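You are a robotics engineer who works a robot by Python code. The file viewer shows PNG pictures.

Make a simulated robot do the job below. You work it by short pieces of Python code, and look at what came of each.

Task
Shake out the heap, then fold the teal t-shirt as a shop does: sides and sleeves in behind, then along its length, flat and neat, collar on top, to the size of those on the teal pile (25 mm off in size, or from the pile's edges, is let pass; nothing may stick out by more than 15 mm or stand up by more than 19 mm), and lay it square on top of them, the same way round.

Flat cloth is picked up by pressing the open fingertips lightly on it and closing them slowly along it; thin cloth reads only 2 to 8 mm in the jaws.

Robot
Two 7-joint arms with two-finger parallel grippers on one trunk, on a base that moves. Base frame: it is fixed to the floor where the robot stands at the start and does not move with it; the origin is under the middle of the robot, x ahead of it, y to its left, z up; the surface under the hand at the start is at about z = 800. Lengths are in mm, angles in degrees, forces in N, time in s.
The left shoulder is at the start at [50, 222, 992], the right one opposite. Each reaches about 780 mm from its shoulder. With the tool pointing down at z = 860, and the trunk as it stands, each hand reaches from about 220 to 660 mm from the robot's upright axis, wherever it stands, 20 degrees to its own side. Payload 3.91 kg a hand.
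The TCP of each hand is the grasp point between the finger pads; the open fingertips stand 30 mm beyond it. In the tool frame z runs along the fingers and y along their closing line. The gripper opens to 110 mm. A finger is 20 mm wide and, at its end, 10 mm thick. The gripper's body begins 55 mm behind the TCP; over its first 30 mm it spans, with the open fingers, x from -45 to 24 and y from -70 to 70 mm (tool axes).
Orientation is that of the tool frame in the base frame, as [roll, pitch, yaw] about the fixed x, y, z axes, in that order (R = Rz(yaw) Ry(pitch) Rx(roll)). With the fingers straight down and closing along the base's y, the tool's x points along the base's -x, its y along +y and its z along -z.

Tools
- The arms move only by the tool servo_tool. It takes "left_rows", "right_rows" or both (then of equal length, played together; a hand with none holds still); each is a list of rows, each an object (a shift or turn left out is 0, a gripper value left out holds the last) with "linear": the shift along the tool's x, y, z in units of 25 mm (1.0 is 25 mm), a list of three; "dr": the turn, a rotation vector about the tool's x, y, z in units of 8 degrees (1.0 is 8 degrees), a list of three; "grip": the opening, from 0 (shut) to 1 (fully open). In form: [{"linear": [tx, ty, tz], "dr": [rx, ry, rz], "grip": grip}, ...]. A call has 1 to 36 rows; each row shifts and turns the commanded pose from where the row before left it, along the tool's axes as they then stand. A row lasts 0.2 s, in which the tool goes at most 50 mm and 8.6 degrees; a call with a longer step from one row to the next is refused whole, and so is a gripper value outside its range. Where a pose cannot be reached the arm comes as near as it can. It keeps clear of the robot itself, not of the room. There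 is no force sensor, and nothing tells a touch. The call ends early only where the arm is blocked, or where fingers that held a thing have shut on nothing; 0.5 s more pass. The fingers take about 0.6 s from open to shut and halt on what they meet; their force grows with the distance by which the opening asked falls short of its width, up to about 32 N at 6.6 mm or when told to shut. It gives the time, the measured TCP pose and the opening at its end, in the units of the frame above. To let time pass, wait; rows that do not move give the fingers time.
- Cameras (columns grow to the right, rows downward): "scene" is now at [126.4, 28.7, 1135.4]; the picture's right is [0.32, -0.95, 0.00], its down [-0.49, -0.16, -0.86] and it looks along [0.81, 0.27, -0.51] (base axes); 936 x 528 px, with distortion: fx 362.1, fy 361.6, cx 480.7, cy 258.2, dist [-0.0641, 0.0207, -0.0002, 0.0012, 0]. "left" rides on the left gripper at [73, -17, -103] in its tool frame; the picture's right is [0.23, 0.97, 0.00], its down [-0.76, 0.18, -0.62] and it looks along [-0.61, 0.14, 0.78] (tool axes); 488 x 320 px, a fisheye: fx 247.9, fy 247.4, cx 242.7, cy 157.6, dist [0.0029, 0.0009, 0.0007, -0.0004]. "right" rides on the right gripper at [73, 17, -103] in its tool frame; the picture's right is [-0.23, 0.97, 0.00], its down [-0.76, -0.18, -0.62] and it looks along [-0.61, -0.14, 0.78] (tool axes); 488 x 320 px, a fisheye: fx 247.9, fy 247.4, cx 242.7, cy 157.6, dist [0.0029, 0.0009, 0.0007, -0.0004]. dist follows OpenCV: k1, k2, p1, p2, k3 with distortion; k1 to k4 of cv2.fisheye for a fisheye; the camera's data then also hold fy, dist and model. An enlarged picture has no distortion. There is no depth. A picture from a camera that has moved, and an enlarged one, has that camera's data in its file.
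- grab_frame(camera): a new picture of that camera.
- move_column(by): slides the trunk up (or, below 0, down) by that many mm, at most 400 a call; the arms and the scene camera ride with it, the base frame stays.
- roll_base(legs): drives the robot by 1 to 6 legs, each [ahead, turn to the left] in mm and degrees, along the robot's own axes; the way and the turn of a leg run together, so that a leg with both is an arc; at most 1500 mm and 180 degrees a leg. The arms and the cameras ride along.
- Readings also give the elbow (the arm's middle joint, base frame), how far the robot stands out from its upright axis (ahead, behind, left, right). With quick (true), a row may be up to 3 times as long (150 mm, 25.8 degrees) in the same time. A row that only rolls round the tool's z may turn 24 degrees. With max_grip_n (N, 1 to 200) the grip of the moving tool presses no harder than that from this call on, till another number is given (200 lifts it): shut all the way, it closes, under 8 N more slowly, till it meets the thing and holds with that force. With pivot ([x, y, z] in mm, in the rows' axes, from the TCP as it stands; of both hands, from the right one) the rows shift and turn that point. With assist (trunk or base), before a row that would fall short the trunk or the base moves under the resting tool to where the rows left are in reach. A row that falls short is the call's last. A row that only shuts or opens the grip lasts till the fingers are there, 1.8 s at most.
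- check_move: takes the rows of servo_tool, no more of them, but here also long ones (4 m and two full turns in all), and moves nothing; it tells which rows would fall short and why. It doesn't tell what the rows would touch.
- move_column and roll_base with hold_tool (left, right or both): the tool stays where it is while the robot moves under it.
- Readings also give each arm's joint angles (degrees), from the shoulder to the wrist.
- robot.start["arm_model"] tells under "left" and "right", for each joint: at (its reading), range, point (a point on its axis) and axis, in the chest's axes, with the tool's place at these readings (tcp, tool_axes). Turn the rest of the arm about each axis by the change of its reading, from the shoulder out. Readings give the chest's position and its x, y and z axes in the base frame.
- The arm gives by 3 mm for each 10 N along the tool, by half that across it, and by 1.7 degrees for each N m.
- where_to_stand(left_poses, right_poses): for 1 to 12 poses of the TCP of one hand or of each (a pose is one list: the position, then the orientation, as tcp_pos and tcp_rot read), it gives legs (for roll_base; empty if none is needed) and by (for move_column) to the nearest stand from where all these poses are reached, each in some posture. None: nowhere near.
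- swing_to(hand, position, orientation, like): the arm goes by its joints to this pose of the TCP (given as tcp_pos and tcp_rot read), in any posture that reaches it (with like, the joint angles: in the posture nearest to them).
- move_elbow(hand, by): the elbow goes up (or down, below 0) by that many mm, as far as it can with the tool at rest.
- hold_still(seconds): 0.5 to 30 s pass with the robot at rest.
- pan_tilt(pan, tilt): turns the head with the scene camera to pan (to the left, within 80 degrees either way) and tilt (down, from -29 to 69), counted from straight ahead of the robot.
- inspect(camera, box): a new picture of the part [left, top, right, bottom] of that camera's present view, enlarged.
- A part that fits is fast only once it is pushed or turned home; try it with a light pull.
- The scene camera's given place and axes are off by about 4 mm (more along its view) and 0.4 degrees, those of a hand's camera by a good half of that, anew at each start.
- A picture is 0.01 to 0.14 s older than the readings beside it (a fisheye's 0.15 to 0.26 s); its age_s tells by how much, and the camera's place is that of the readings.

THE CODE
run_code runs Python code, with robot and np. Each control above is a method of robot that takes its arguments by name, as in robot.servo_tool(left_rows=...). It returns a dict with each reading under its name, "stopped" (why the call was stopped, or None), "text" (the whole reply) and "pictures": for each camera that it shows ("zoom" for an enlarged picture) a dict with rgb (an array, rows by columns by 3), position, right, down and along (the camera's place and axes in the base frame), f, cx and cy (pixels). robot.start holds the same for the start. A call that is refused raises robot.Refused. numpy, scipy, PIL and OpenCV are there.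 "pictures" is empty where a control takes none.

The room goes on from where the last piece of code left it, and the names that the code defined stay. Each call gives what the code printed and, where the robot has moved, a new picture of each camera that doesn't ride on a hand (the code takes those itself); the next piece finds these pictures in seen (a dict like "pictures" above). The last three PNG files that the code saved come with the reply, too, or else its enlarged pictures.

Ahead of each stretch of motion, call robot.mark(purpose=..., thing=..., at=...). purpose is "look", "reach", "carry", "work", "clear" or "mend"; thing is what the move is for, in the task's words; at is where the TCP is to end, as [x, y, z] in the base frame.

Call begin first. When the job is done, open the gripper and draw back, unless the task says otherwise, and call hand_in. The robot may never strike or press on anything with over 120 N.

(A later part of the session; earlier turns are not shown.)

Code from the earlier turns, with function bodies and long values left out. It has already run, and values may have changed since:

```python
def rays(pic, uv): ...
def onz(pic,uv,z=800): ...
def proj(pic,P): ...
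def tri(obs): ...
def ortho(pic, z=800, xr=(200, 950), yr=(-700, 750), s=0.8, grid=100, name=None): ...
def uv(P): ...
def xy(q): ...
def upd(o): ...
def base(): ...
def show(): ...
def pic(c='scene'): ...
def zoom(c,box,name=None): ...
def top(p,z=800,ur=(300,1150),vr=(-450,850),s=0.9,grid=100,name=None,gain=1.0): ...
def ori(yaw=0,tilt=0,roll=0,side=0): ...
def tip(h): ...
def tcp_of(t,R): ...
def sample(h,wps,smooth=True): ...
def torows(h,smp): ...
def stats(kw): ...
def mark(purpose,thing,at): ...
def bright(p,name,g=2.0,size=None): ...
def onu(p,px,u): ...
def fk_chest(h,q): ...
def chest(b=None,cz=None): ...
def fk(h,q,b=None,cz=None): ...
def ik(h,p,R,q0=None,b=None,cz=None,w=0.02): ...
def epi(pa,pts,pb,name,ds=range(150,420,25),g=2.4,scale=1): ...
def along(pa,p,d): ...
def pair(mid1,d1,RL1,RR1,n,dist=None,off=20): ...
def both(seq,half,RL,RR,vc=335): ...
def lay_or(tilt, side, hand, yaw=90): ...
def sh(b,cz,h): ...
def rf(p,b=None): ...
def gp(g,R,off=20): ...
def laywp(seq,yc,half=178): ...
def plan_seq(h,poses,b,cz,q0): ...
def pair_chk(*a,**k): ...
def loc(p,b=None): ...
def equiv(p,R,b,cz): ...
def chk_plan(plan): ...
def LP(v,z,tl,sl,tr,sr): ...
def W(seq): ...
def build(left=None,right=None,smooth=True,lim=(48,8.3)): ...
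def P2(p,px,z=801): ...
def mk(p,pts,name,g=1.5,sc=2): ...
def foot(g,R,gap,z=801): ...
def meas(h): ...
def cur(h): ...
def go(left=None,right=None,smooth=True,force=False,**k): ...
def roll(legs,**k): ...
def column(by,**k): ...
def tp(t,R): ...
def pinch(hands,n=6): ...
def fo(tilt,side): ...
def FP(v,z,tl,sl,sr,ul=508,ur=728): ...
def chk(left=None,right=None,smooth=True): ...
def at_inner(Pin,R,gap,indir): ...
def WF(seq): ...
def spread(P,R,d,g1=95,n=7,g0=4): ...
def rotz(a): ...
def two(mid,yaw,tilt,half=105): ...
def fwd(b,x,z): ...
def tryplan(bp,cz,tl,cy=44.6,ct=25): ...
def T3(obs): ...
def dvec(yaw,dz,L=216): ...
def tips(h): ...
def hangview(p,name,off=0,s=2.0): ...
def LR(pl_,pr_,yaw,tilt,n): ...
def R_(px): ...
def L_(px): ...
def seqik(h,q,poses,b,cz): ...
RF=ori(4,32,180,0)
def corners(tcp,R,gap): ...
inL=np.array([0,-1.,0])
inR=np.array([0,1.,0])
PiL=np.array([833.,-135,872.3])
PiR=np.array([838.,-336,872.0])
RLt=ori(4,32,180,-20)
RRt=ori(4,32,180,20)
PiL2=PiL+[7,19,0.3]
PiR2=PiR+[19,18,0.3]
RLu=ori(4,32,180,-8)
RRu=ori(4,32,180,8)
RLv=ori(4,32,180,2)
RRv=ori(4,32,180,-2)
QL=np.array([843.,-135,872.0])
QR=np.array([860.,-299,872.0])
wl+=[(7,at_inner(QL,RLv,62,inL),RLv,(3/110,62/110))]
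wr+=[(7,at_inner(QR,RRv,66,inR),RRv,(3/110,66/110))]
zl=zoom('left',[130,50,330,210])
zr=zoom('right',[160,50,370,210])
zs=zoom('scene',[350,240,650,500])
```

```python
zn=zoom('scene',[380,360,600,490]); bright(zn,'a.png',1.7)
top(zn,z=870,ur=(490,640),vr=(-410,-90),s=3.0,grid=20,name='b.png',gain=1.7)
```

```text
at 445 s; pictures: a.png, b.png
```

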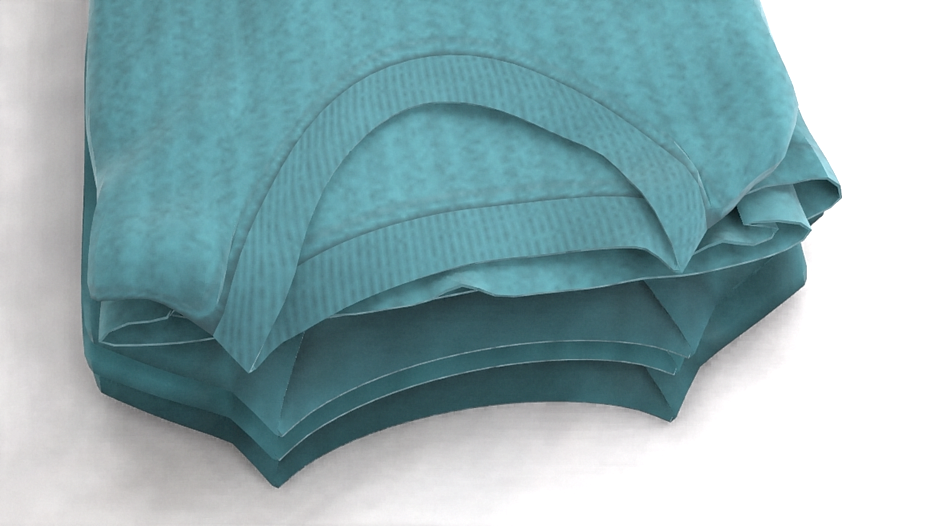

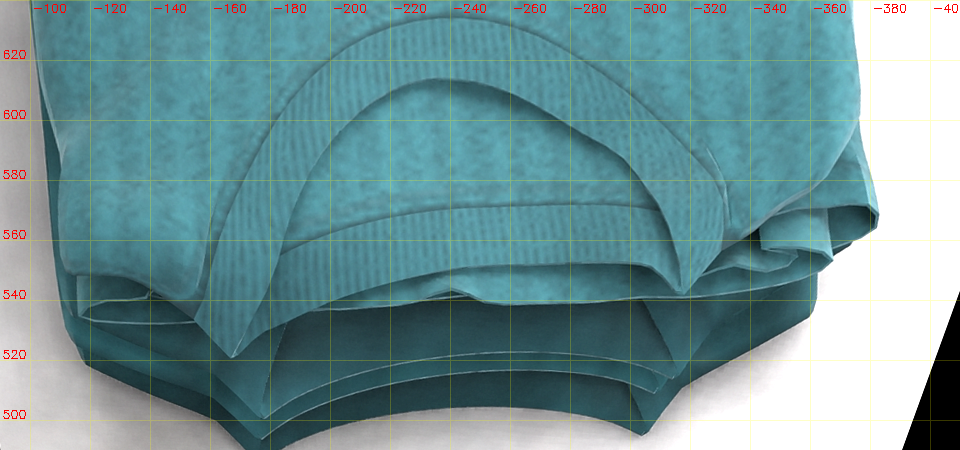

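```python
SL=ori(-3,0,180,0); SR=ori(22,0,180,0)
mark('reach','teal t-shirt: the shoulders',tp([591,-351,867],SR))
wl=[(2,at_inner(QL+[-2,0,30],RLv,62,inL),RLv,None),(8,tp([575,-132,905],SL),SL,14/110),(3,tp([564,-132,867],SL),SL,None)]
wr=[(2,at_inner(QR+[-2,0,30],RRv,66,inR),RRv,None),(8,tp([600,-351,905],SR),SR,14/110),(3,tp([591,-351,867],SR),SR,None)]
go(left=wl,right=wr)
mark('work','teal t-shirt: stroke the shoulders over the hem',tp([573,-353,867],SR))
go(left=[(5,tp([555,-133,867],SL),SL,None)],right=[(5,tp([573,-353,867],SR),SR,None)],smooth=False)
zl=zoom('left',[110,20,380,220]); bright(zl,'a.png',1.3,(976,976))
zr=zoom('right',[110,20,380,220]); bright(zr,'b.png',1.5,(976,976))
zn=zoom('scene',[380,360,600,490]); bright(zn,'c.png',1.7)
```

```text
left meas-cmd [1.  0.2 1.2]
right meas-cmd [0.1 0.3 1.6]
left uvz [ 565.  -131.8  898.2] rot [-179.5, -0.1, -17.1] gap 13.8 q [69.7, 34.1, -96.2, 111.2, -112.4, 80.7, 81.4] elb [ 519.1  145.9 1144. ]
right uvz [ 591.1 -350.7  898.6] rot [179.8, -0.1, 8.2] gap 13.8 q [82.3, 32.9, -108.9, 103.3, -102.5, 69.4, 47.1] elb [ 477.9 -594.  1194. ]
base [ 199.4 -204.3   -4.5] chest z 1235.7 t 448.4 out [500.0, 290.0, 430.0, 440.0] head [-0.1, 40.1]
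left meas-cmd [2.4 0.1 0.9]
right meas-cmd [1.2 0.6 1.2]
left uvz [ 557.4 -132.9  897.9] rot [-179.7, -0.3, -16.9] gap 13.8 q [69.3, 34.3, -96.3, 113.0, -113.3, 80.9, 83.2] elb [ 518.9  146.9 1143. ]
right uvz [ 574.2 -352.4  898.2] rot [179.8, -0.3, 8.2] gap 13.8 q [82.1, 34.7, -109.5, 107.6, -104.6, 69.4, 50.1] elb [ 472.7 -601.5 1194. ]
base [ 199.4 -204.3   -4.5] chest z 1235.4 t 449.9 out [480.0, 290.0, 430.0, 440.0] head [-0.1, 40.1]
at 450 s; pictures: scene, a.png, b.png, c.png
```

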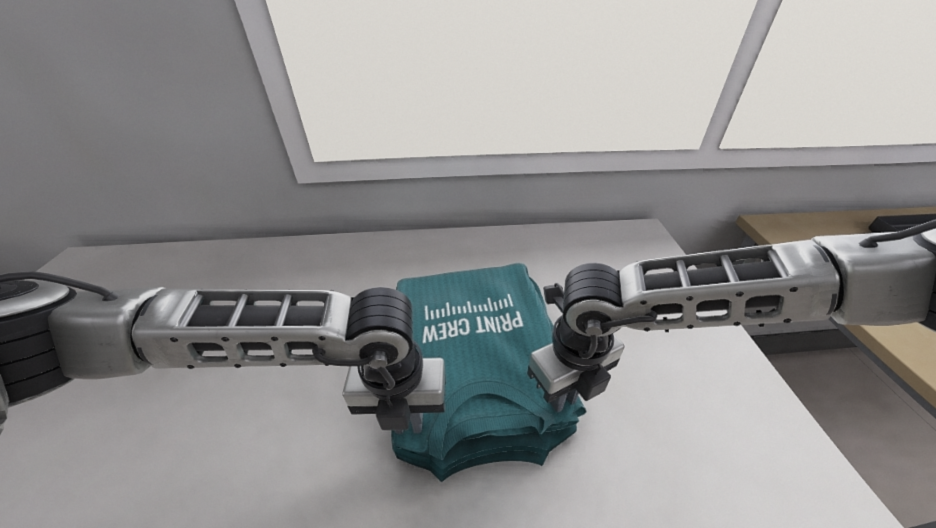

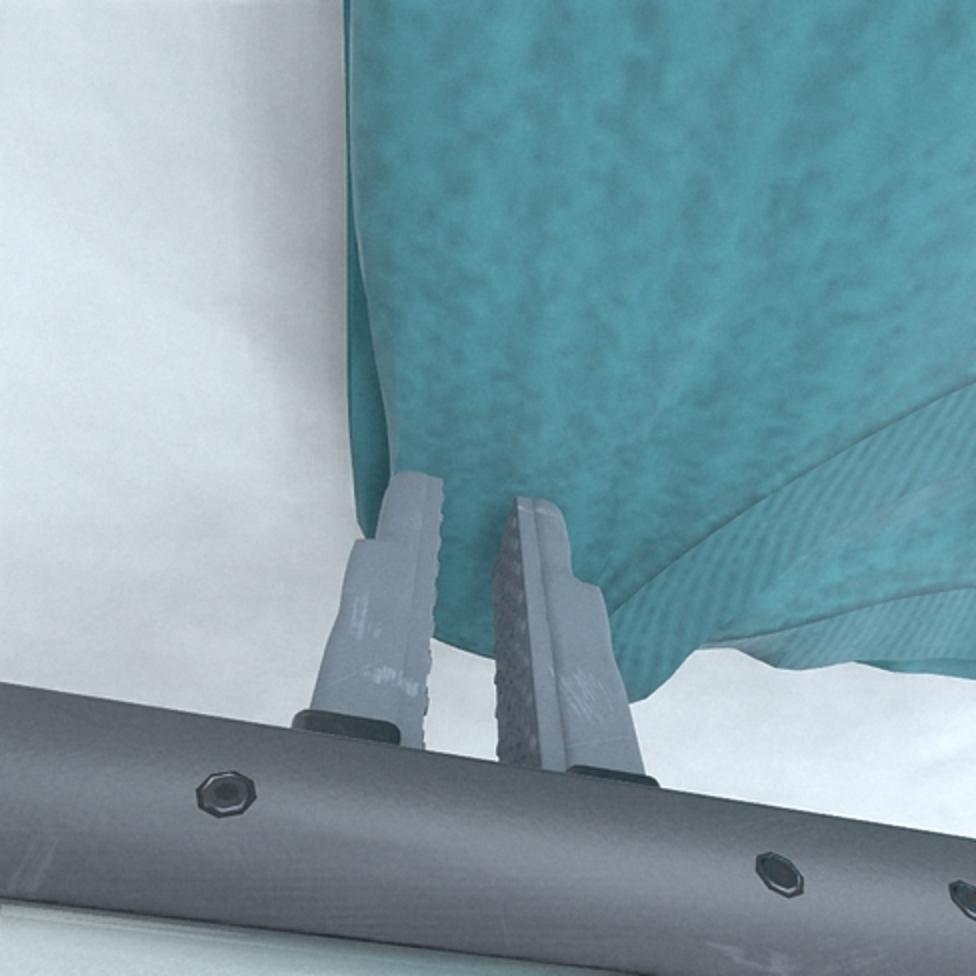

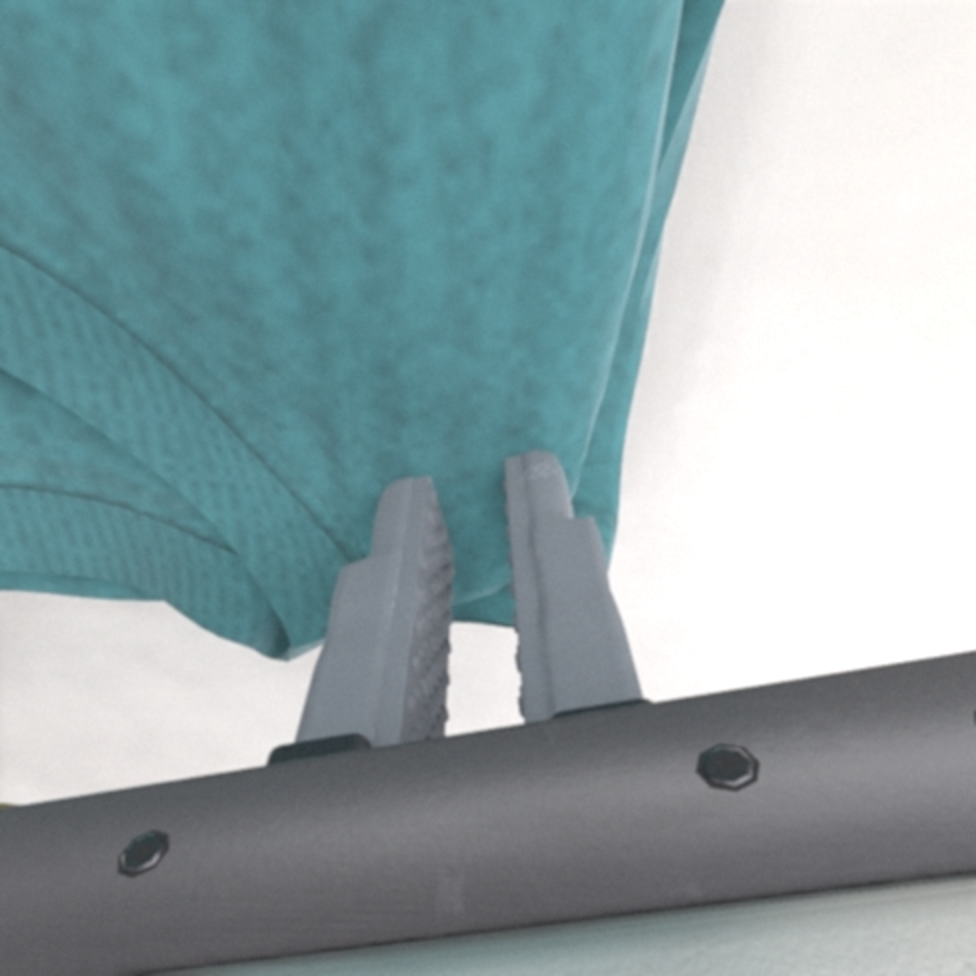

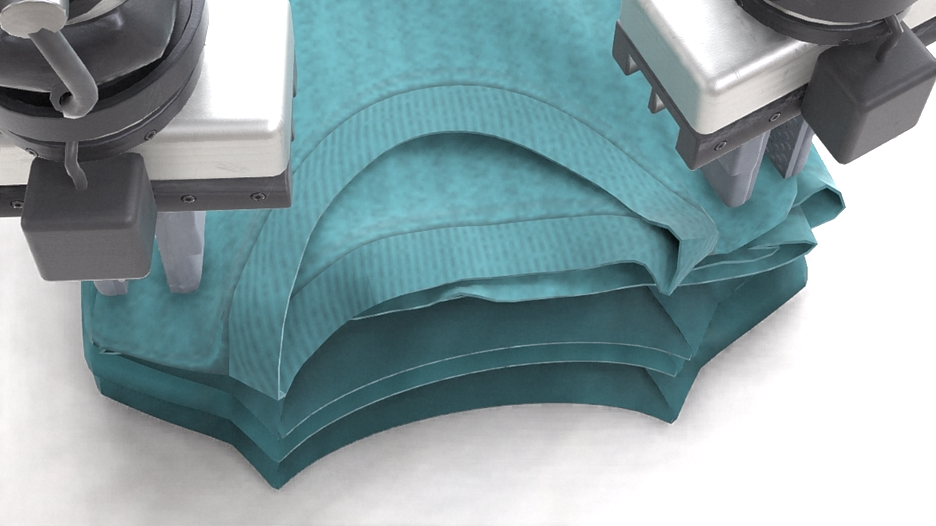

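```python
top(zn,z=868,ur=(490,640),vr=(-410,-90),s=3.0,grid=20,name='a.png',gain=1.7)
z5=zoom('scene',[525,385,595,450]); bright(z5,'b.png',1.7)
zs=zoom('scene',[350,240,650,500]); top(zs,z=870,ur=(480,920),vr=(-440,-30),s=2.0,grid=50,name='c.png',gain=1.5)
```

```text
at 450 s; pictures: a.png, b.png, c.png
```

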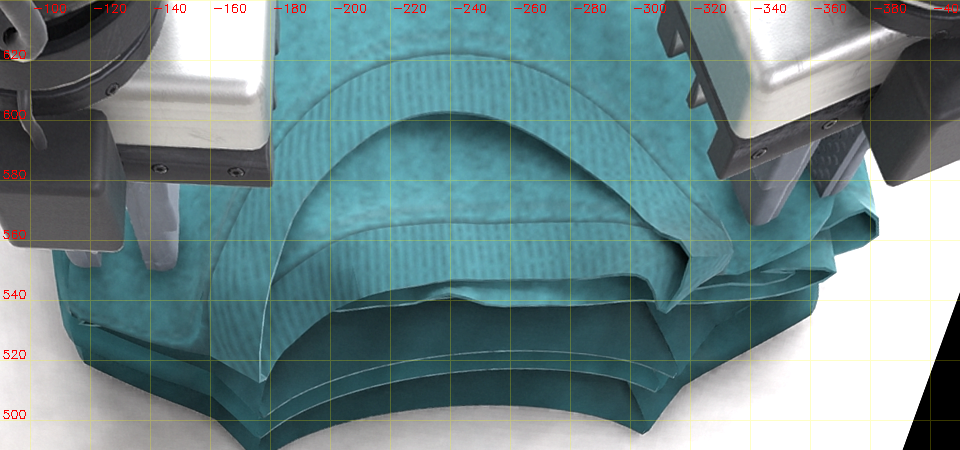

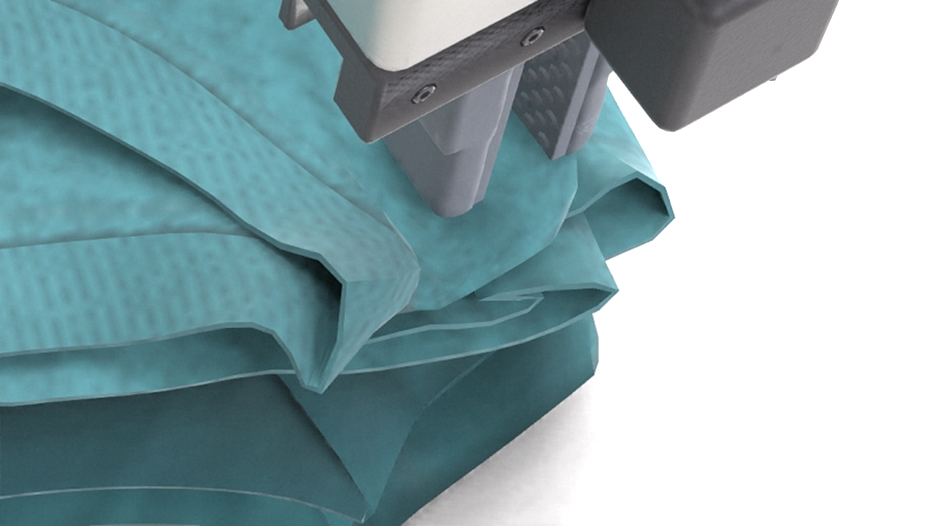

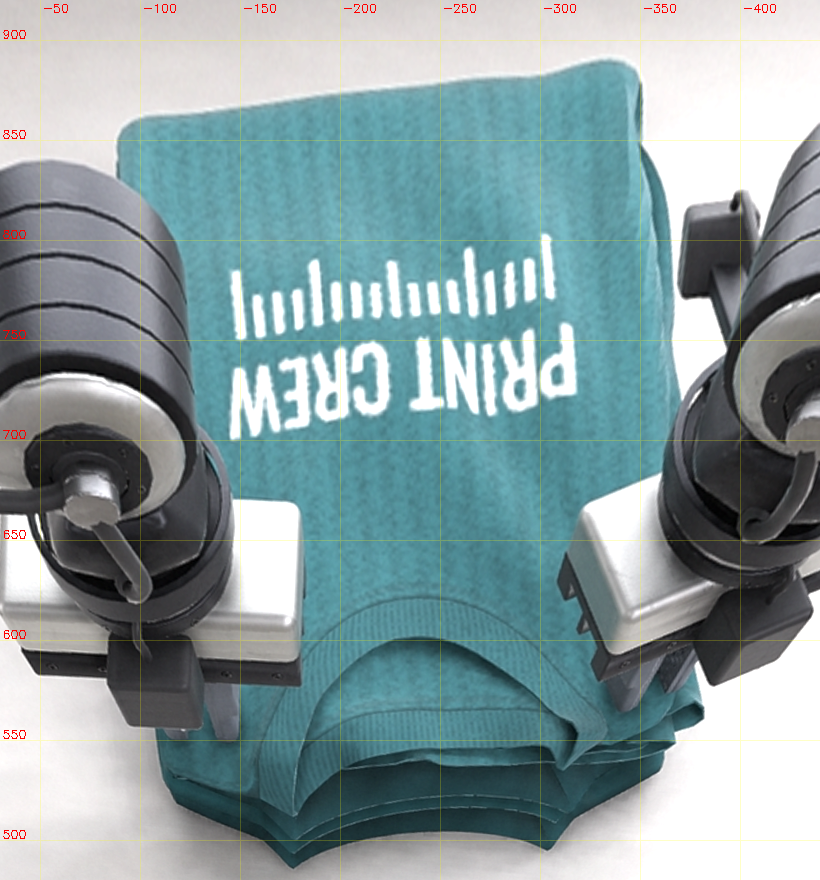

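```python
mark('work','teal t-shirt: stroke the right shoulder over the hem',tp([566,-363,867],SR))
go(left=[(4,tp([556.5,-133,866.5],SL),SL,None)],right=[(4,tp([567,-363,867.2],SR),SR,None)],smooth=False)
zn=zoom('scene',[380,360,600,490])
top(zn,z=868,ur=(490,640),vr=(-410,-90),s=3.0,grid=20,name='a.png',gain=1.7)
z5=zoom('scene',[525,385,595,450]); bright(z5,'b.png',1.7)
zr=zoom('right',[150,40,350,200]); bright(zr,'c.png',1.5,(976,976))
```

```text
left meas-cmd [1.3 0.3 1.2]
right meas-cmd [0.  1.4 0.9]
left uvz [ 557.8 -132.7  897.7] rot [-179.8, -0.2, -17.0] gap 13.8 q [69.3, 34.4, -96.3, 112.8, -113.2, 80.7, 82.8] elb [ 517.7  147.6 1143. ]
right uvz [ 567.  -361.6  898.1] rot [-180.0, -0.2, 8.3] gap 13.8 q [82.1, 36.9, -109.8, 109.5, -105.1, 69.2, 49.8] elb [ 465.5 -610.5 1194. ]
base [ 199.3 -204.4   -4.5] chest z 1235.4 t 451.1 out [480.0, 290.0, 430.0, 450.0] head [-0.1, 40.1]
at 451 s; pictures: scene, a.png, b.png, c.png
```

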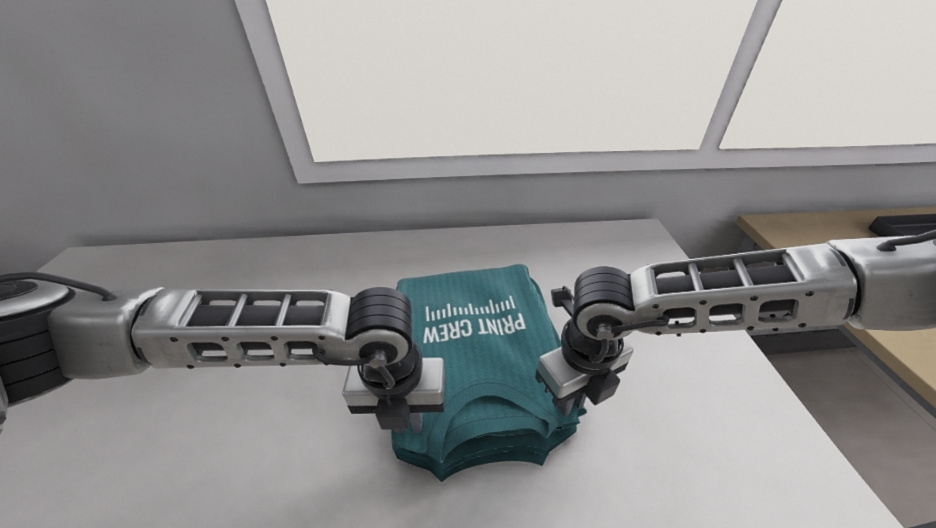

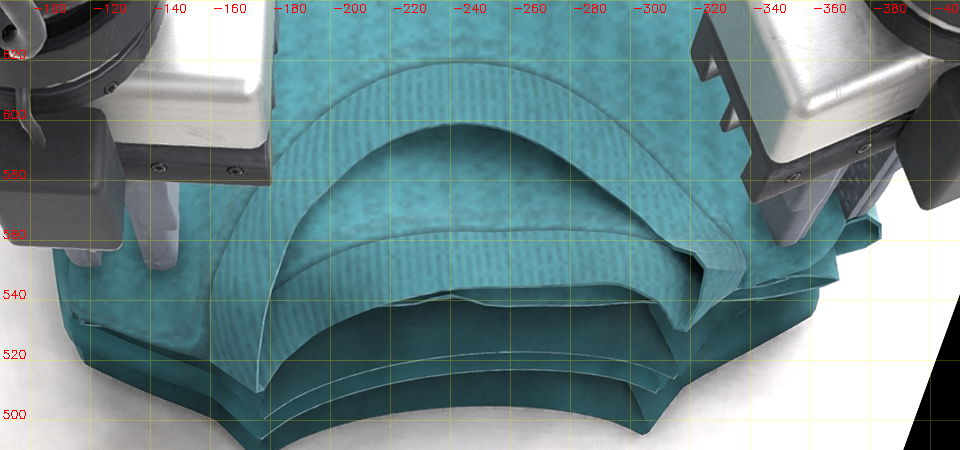

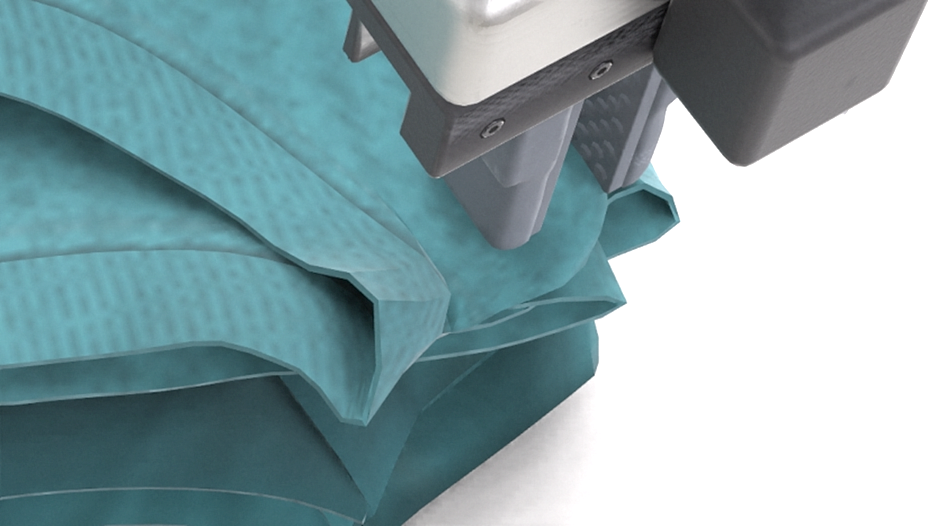

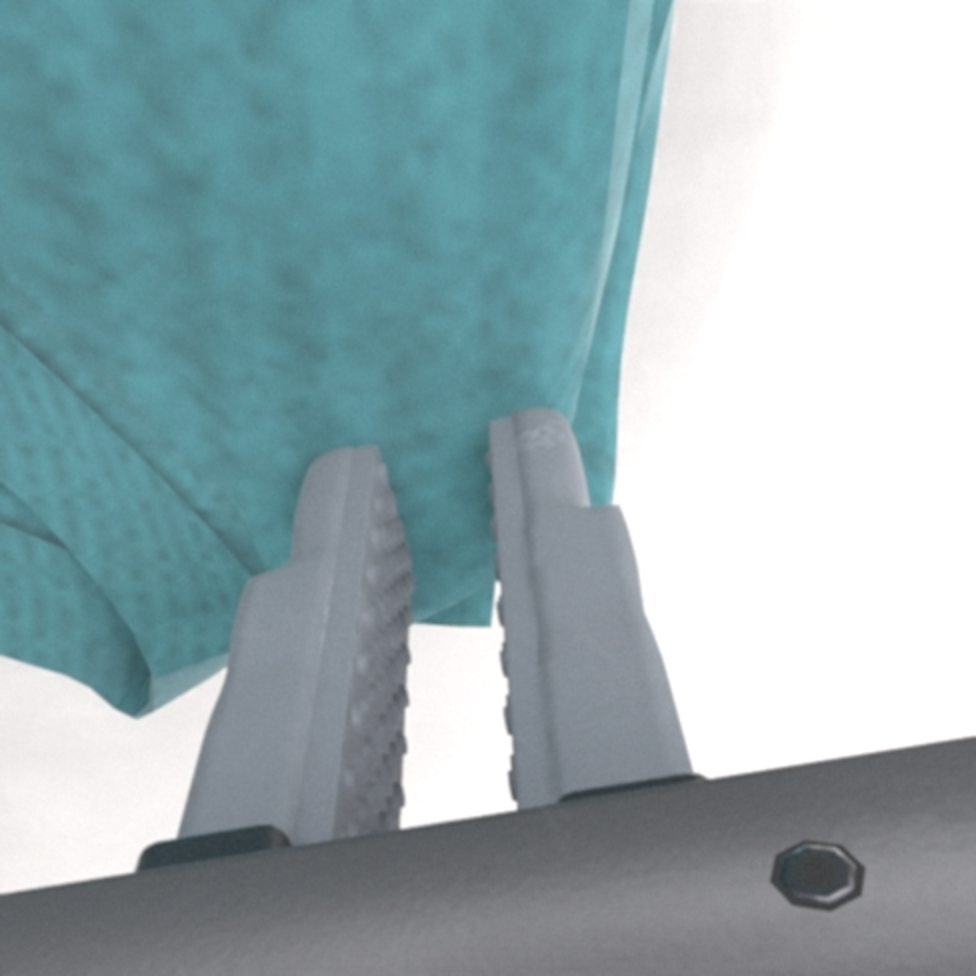

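```python
SL2=ori(0,10,180,-8); SR2=ori(10,10,180,8)
mark('clear','teal t-shirt: lift the hands off',tp([590,-385,925],SR2))
go(left=[(2,tp([558,-132,890],SL),SL,None),(3,tp([575,-105,925],SL2),SL2,None)],right=[(2,tp([568,-363,890],SR),SR,None),(3,tp([590,-385,925],SR2),SR2,None)])
pl=pic('left'); pr=pic('right'); bright(pl,'a.png',1.3,(976,640)); bright(pr,'b.png',1.5,(976,640))
zn=zoom('scene',[380,360,600,490]); bright(zn,'c.png',1.7)
```

```text
left meas-cmd [ 0.3 -0.1 -1.1]
right meas-cmd [-1.   0.6 -0.8]
left uvz [ 570.2 -101.   953.2] rot [172.7, -9.8, -14.3] gap 13.8 q [72.5, 48.0, -91.9, 126.0, -117.4, 76.5, 84.1] elb [ 486.7  205.8 1171. ]
right uvz [ 584.7 -389.4  953.5] rot [-172.2, -9.8, -3.8] gap 13.8 q [86.4, 50.6, -105.6, 117.3, -104.3, 62.8, 54.5] elb [ 418.4 -661.4 1218. ]
base [ 199.4 -204.3   -4.5] chest z 1235.8 t 453.2 out [480.0, 290.0, 490.0, 500.0] head [-0.1, 40.1]
at 453 s; pictures: scene, a.png, b.png, c.png
```

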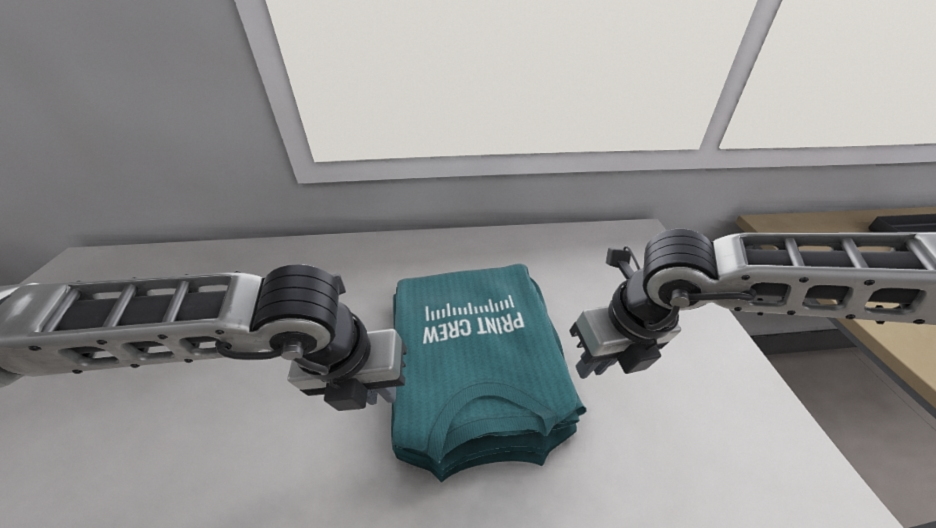

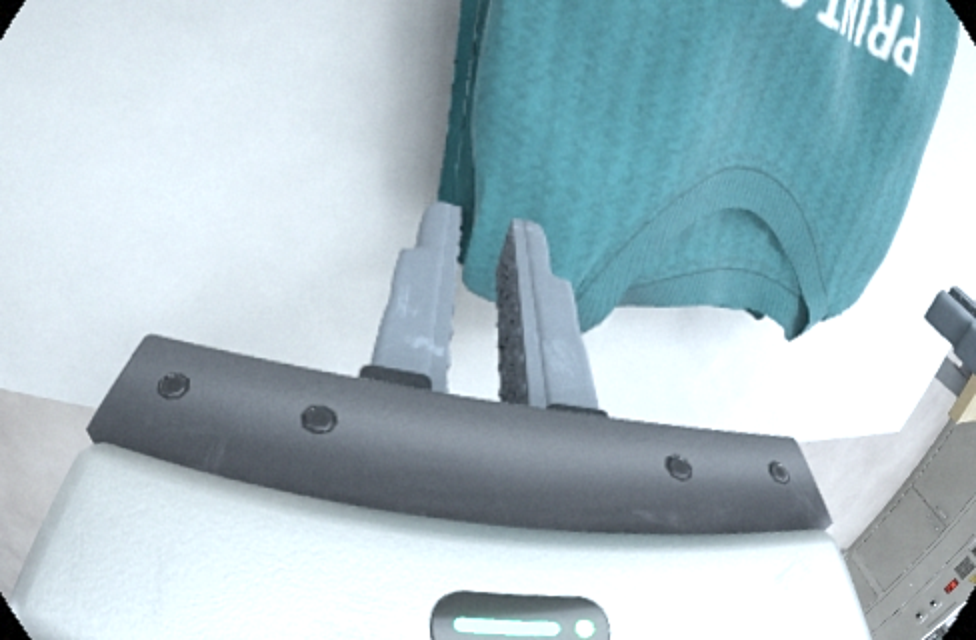

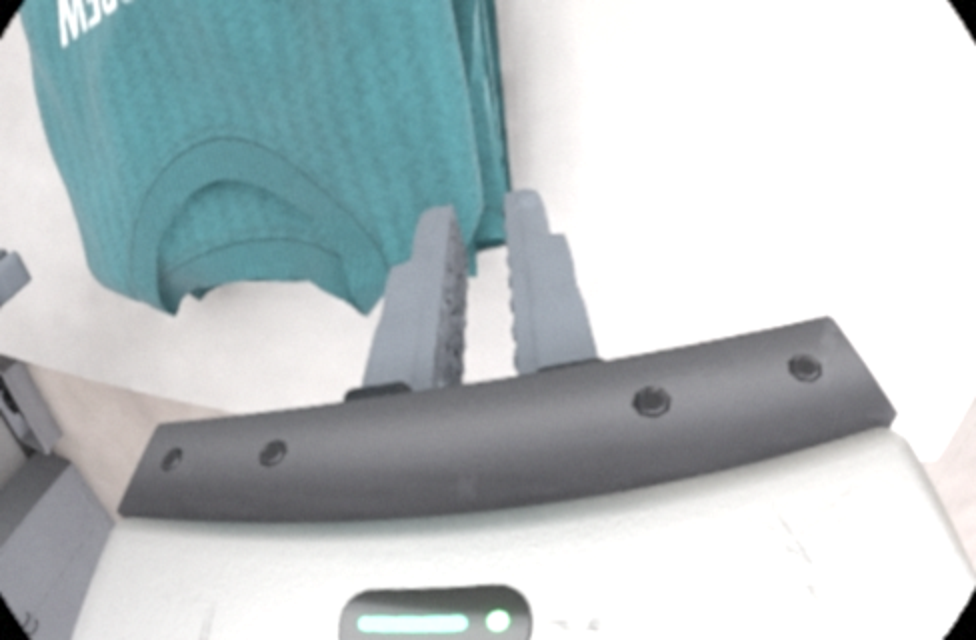

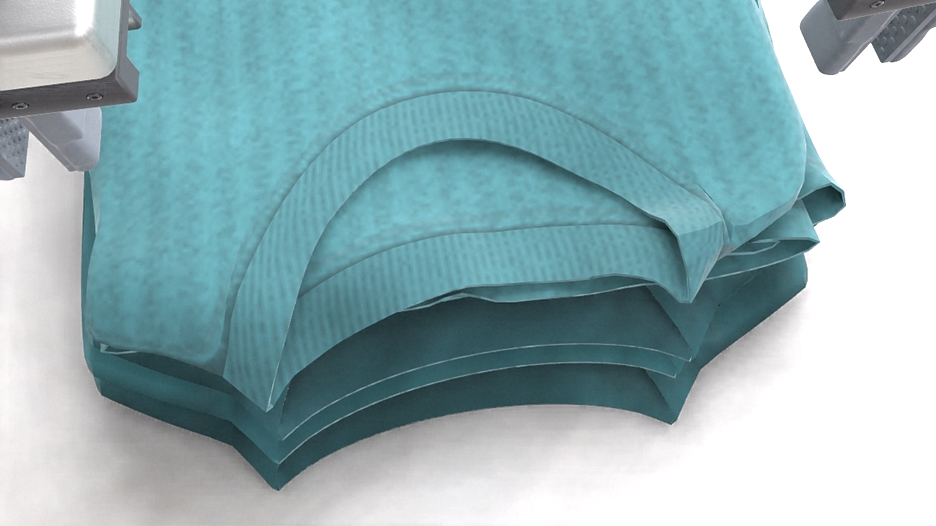

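```python
zlc=zoom('left',[280,60,460,200]); zrc=zoom('right',[40,50,270,180]); zs=zoom('scene',[380,250,600,400])
bright(zlc,'a.png',1.3,(976,976)); bright(zrc,'b.png',1.5,(976,976)); bright(zs,'c.png',1.6)
print('neckL',T3([(zn,(269,411)),(pr,(88,157))]))
print('neckR',T3([(zn,(690,302)),(pr,(184,157)),(pl,(395,169))]))
print('apex',T3([(zn,(465,139)),(pr,(114,90)),(pl,(370,104))]))
```

```text
neckL (array([ 511. , -173.1,  864.7]), array([0.6, 0.6]))
neckR (array([ 527.4, -316.9,  875.5]), array([2.1, 0.9, 2.4]))
apex (array([ 595. , -245.3,  868.1]), array([3.8, 0.8, 4.2]))
at 453 s; pictures: a.png, b.png, c.png
```

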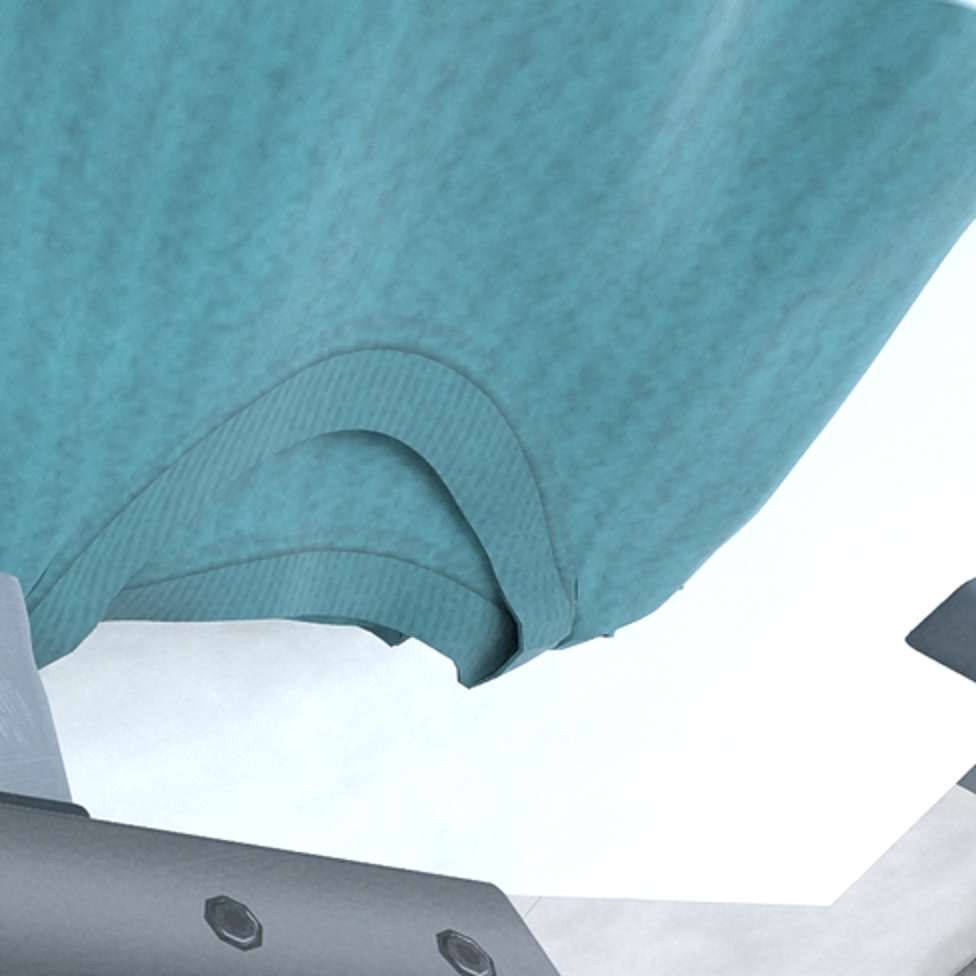

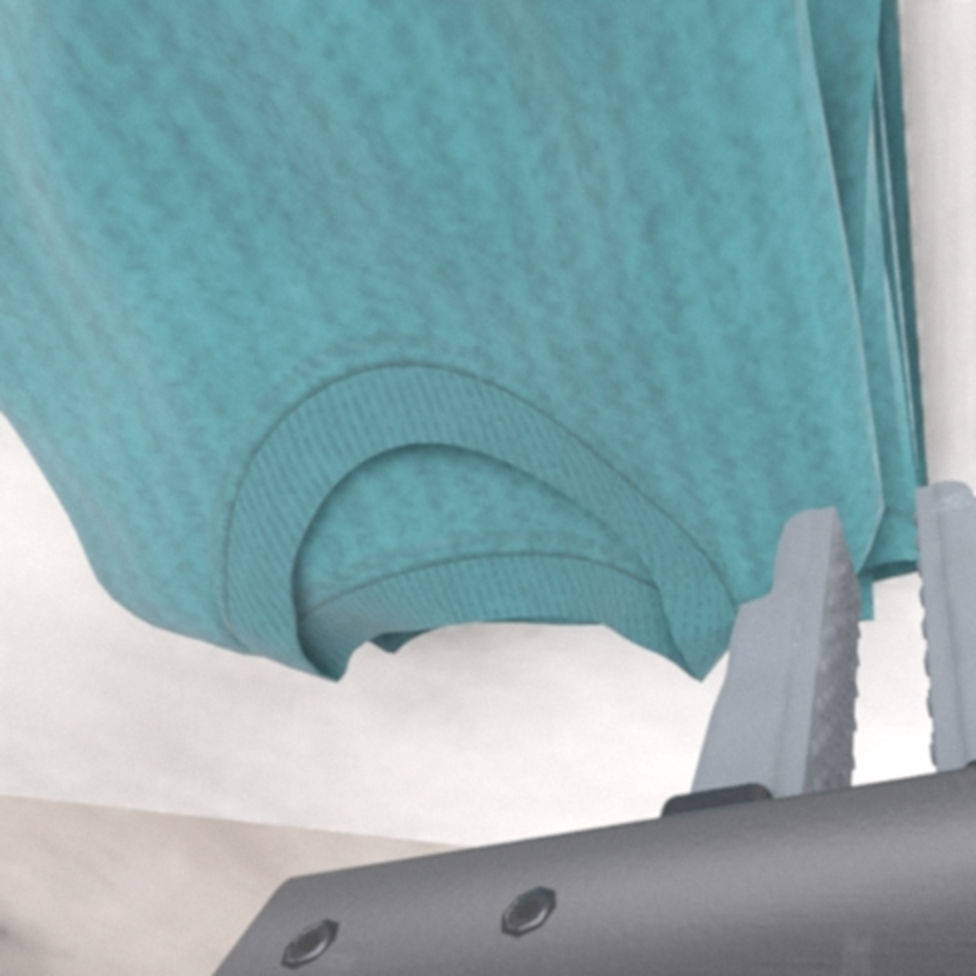

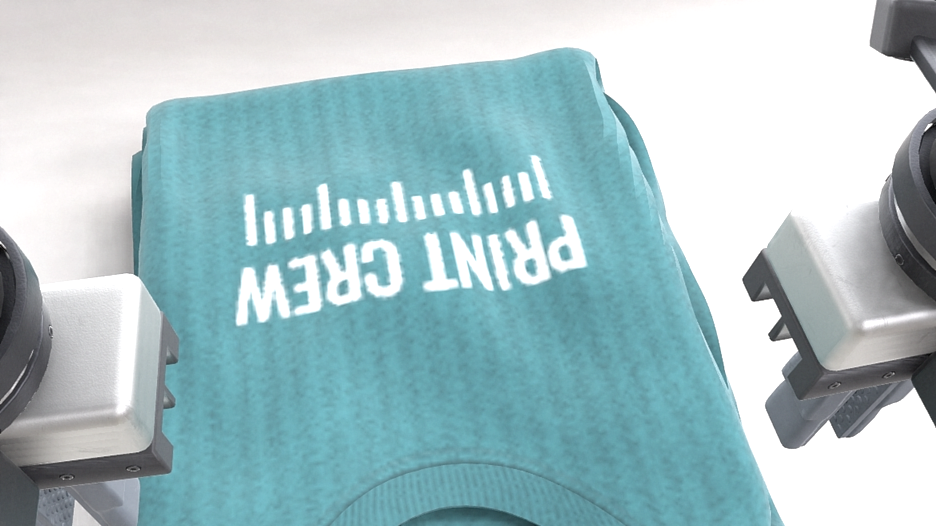

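```python
def Z(p,px): return (p,(px[0]/2,px[1]/2))
print('kinkR',T3([(zn,(677,234)),Z(zlc,(523,652))]))
print('kinkR2',T3([(zn,(722,222)),Z(zlc,(572,622))]))
print('kinkR3',T3([(zn,(655,213)),Z(zlc,(516,618))]))
print('P',T3([(zs,(586,265)),(pl,(455,37))]))
print('W',T3([(zs,(237,325)),(pr,(31,23))]))
print('hem outer',T3([(zn,(846,203)),Z(zrc,(918,572))]), 'hem inner',T3([(zn,(819,241)),Z(zrc,(873,619))]),'sh corner',T3([(zn,(800,198)),Z(zrc,(868,545))]))
import cv2
from scipy.ndimage import gaussian_filter, uniform_filter
def samp(p,Pw):
    px=proj(p,xy(Pw.reshape(-1,3))).reshape(Pw.shape[0],Pw.shape[1],2).astype(np.float32)
    g=p['rgb'].astype(np.float32).mean(2)
    im=cv2.remap(g,px[...,0],px[...,1],cv2.INTER_LINEAR,borderValue=np.nan)
    return im
def sweep(pa,pb,ur,vr,zs_,win=15):
    us=np.arange(ur[1],ur[0],-0.75); vs=np.arange(vr[1],vr[0],-0.75)
    V_,U_=np.meshgrid(vs,us); sc=[]
    for z in zs_:
        Pw=np.stack([U_,V_,np.full_like(U_,z)],-1)
        a=samp(pa,Pw); b=samp(pb,Pw); m=np.isfinite(a)&np.isfinite(b)
        a=np.nan_to_num(a); b=np.nan_to_num(b)
        a=gaussian_filter(a,1)-gaussian_filter(a,5); b=gaussian_filter(b,1)-gaussian_filter(b,5)
        n=gaussian_filter(a*b,win)/np.sqrt(gaussian_filter(a*a,win)*gaussian_filter(b*b,win)+1e-9)
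        sc.append(np.where(m,n,-1))
    sc=np.array(sc); return us,vs,np.array(zs_)[sc.argmax(0)],sc.max(0)
zs2=zoom('scene',[385,310,595,450])
zl2=zoom('left',[230,0,480,190]); zr2=zoom('right',[10,0,260,170])
for pb,nm in [(zl2,'left'),(zr2,'right')]:
    us,vs,H,S=sweep(zs2,pb,(540,730),(-380,-100),np.arange(856,896,1.0),win=12)
    print(nm,'   ',np.round(vs[::30]).astype(int))
    for i in range(0,len(us),27): print(int(us[i]),' '.join(('%4d'%H[i,j] if S[i,j]>0.45 else '   .') for j in range(0,len(vs),30)))
```

```text
kinkR (array([ 544.5, -313.4,  888.4]), array([2.9, 2.9]))
kinkR2 (array([ 551.9, -332.6,  880.9]), array([1.7, 1.7]))
kinkR3 (array([ 553.6, -307.8,  885.5]), array([3.1, 3.1]))
P (array([ 698.8, -313.6,  893.7]), array([3.2, 3.2]))
W (array([ 689.1, -148.4,  884.1]), array([0.7, 0.7]))
hem outer (array([ 562.5, -383.8,  868.8]), array([0.2, 0.2])) hem inner (array([ 548.5, -370.1,  870.4]), array([1., 1.])) sh corner (array([ 568.1, -369. ,  864. ]), array([0.2, 0.2]))
left     [-100 -122 -145 -168 -190 -212 -235 -258 -280 -302 -325 -348 -370]
730    .    .    .    .    .    .  889  864  883    .  890  887  887
709    .    .  884  883    .    .  889    .    .    .  891    .  883
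689    .    .  884    .    .    .    .    .    .    .    .    .  879
669    .    .    .    .    .    .    .    .  866    .    .  878  878
649    .    .  880  881  882    .    .    .  888    .    .    .  878
628    .    .  877  880    .    .    .    .    .    .    .  880  879
608    .    .  878  879    .    .  878    .    .    .    .  879  879
588    .    .    .    .    .  877  877  887    .    .    .    .  873
568  868  869    .  883    .    .    .    .    .    .    .    .    .
547  868  866    .  883  879  878  895  873    .    .    .    .    .
right     [-100 -122 -145 -168 -190 -212 -235 -258 -280 -302 -325 -348 -370]
730  883    .  885  884  882  891  890  872  884  889  891    .  856
709  880    .  885  884    .  891  890    .  882    .  891    .  858
689  880  887  884  884  886  890  889  887  881    .  891    .  857
669  881  888  884  884  885  881  880  881  879  879  868    .  879
649  880    .  883  884  885  878  875    .  877  891  867    .  876
628    .    .  882  883  884    .  873  872  873    .  866    .    .
608    .    .  863  883  883  875  872  871  872    .  864    .  895
588  873  873  876  885  883  874  872  871  871    .  877    .    .
568  874  874    .  885  881  875  872  868    .    .    .    .  865
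547  877  876    .  885  881  876    .  868    .    .    .    .  866
at 453 s; pictures: 678_zoom.png, 679_zoom.png, 680_zoom.png
```

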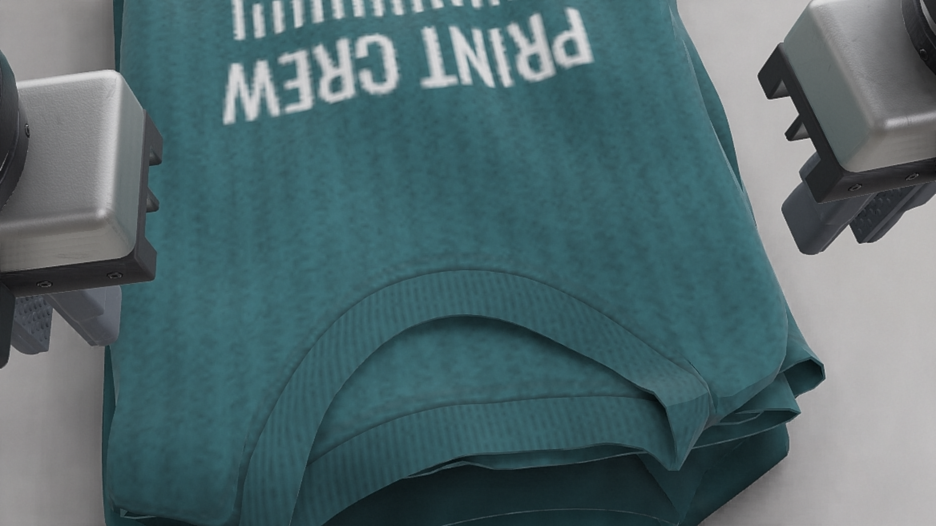

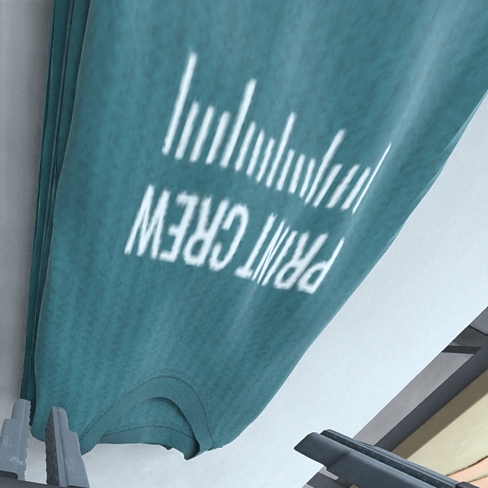

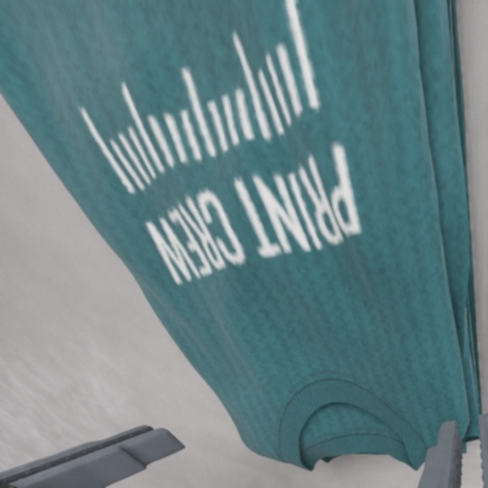

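```python
def sweep2(pas,pbs,ur,vr,zs_,win=10,step=0.75):
    us=np.arange(ur[1],ur[0],-step); vs=np.arange(vr[1],vr[0],-step)
    V_,U_=np.meshgrid(vs,us); sc=[]
    def mos(ps_,Pw):
        out=None
        for p in ps_:
            im=samp(p,Pw)
            m=np.isfinite(im); f=np.nan_to_num(im); w=m.astype(np.float32)
            hp=gaussian_filter(f,1.2)/(gaussian_filter(w,1.2)+1e-6)-gaussian_filter(f,5)/(gaussian_filter(w,5)+1e-6)
            hp=np.where(m,np.clip(hp,-6,6),np.nan)
            out=hp if out is None else np.where(np.isfinite(out),out,hp)
        return out
    for z in zs_:
        Pw=np.stack([U_,V_,np.full_like(U_,z)],-1)
        a=mos(pas,Pw); b=mos(pbs,Pw); m=np.isfinite(a)&np.isfinite(b)
        a=np.where(m,a,0); b=np.where(m,b,0)
        n=gaussian_filter(a*b,win)/np.sqrt(gaussian_filter(a*a,win)*gaussian_filter(b*b,win)+1e-9)
        sc.append(np.where(m,n,-1))
    return us,vs,np.array(sc)
SC=[zoom('scene',b) for b in ([385,255,500,320],[460,250,575,315],[385,300,500,365],[460,300,575,365],[385,345,500,410],[475,345,590,410],[385,395,500,460],[475,390,590,455])]
HL=[zoom('left',b) for b in ([220,0,330,40],[320,0,430,40],[220,40,330,150],[320,40,430,150],[400,0,488,80],[230,0,480,60])]
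HR=[zoom('right',b) for b in ([150,0,260,40],[50,0,160,40],[150,40,260,150],[50,40,160,150],[0,0,88,80],[10,0,260,60])]
zz=np.arange(858,902,1.0)
res={}
for nm,a,b in [('SL',SC,HL),('SR',SC,HR),('LR',HL,HR)]:
    us,vs,sc=sweep2(a,b,(530,880),(-380,-90),zz,win=11); res[nm]=sc
    H=zz[sc.argmax(0)]; S=sc.max(0)
    print(nm,' ',' '.join('%4d'%x for x in vs[13::27]))
    for i in range(7,len(us),27): print(int(us[i]),' ',' '.join(('%4d'%H[i,j] if S[i,j]>0.42 else '   .') for j in range(13,len(vs),27)))
bright(HL[-1],'a.png',1.3,(976,976)); bright(HR[-1],'b.png',1.5,(976,976)); bright(SC[1],'c.png',1.6)
```

```text
SL    -99 -120 -140 -160 -180 -201 -221 -241 -261 -282 -302 -322 -342 -363
874      .    .    .    .    .    .    .    .    .    .    .    .    .    .
854      .    .    .    .    .    .    .    .    .    .    .    .  858    .
834      .    .    .    .    .    .    .    .    .    .    .    .    .    .
814      .    .    .    .    .    .    .  864    .    .    .    .    .  879
793      .    .    .  858    .  882    .    .    .    .    .    .  893    .
773    858    .  859    .    .    .    .    .    .    .    .    .  895  885
753    883  859  887  887  889  889    .  884  884    .    .    .  895  885
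733      .  888  887  901  901    .  861    .    .  898    .  889    .  887
712      .  888  886  901  901    .  890  889    .    .    .  890    .  884
692    887    .  885  883    .    .    .    .    .    .    .    .    .  880
672    892  901  883  898  859  899    .  880  880  866    .    .  889  878
652    898  901  879  881  883  861    .    .    .  889  862    .    .  878
631      .  901  877  880  881    .    .  870    .    .  892  893    .  879
611      .    .  878  879  880    .  878  880  899  901  890  879    .  879
591      .    .  879  880    .    .  877  877  887    .    .    .    .  877
571    868  871    .  883  884  863    .    .  894    .    .    .    .    .
550    868    .    .  883    .    .    .    .    .    .    .    .    .    .
530    870  867    .    .    .    .  867  866  863    .  866    .    .    .
SR    -99 -120 -140 -160 -180 -201 -221 -241 -261 -282 -302 -322 -342 -363
874      .    .    .    .    .    .    .    .    .    .    .    .    .    .
854      .    .    .    .    .    .    .    .    .    .    .    .    .    .
834      .    .    .    .    .    .    .    .    .    .    .    .    .    .
814      .  871    .    .    .    .    .    .    .    .    .    .    .    .
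793      .    .    .  882  891    .  882  879    .  865    .    .    .    .
773    882  867  887  887  888  888  884  883  884  867  889  887    .  882
753    882    .  887  866  882  889  887  886  885  877  890  888    .  882
733    882    .  887  886  882  890  890  889  885  894  890  890    .  880
712      .    .  885  884  886    .  891  890    .  882    .  891    .  858
692    880  887  885  884  884  886  890  888  884  881  885  891  891  880
672    881  888  885  884  886  886  881  881  881  879  879  869  889  878
652      .    .  883  883  885  883  877  876  877  877  891  867  886    .
631      .    .  882  882  884  894  874  872  872  875  879  866  865  899
611      .    .  873  883  884  881  874  872  872  873    .  881  883  895
591      .    .  875  885  884  882  874  871  871  871  875  877  880    .
571    874    .  876  885  884  877  873  870  868  869    .    .    .    .
550    877    .    .  885  882  878    .    .    .    .    .    .    .  858
530    874    .    .    .  882  867  863  862  860    .    .    .    .    .
LR    -99 -120 -140 -160 -180 -201 -221 -241 -261 -282 -302 -322 -342 -363
874      .    .    .    .    .    .    .    .    .    .    .    .    .    .
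854      .    .    .    .    .    .    .    .    .    .    .    .    .    .
834      .    .    .    .    .    .    .    .    .    .    .    .    .    .
814      .    .    .    .    .    .    .    .    .    .    .    .    .    .
793      .    .    .    .    .    .    .    .    .    .    .    .    .    .
773      .    .  879  860    .    .    .    .    .  871  864  890    .    .
753    890  900  887  887  873  884    .    .    .    .  879    .    .  884
733      .  901  887    .  901    .    .    .    .  901    .  890    .  862
712      .  866  886    .  899    .  879  889    .    .    .  891    .    .
692      .    .  885    .    .    .    .    .    .    .    .    .    .    .
672    884    .  869    .    .    .    .    .    .    .    .    .    .    .
652      .  891  875  870  868    .    .    .    .    .  863    .    .    .
631    870  859  867  868  895    .    .    .    .    .    .    .    .    .
611    868    .    .  868    .    .  880    .    .    .    .    .    .    .
591    867  880  869  890  883    .    .    .  863    .    .    .    .    .
571      .  861    .  891  884    .    .    .    .    .    .    .  888    .
550    875    .  896    .  868    .    .    .    .    .    .    .  889    .
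530    875  865  874  867  867    .  872  877    .    .  871    .    .    .
at 453 s; pictures: a.png, b.png, c.png
```

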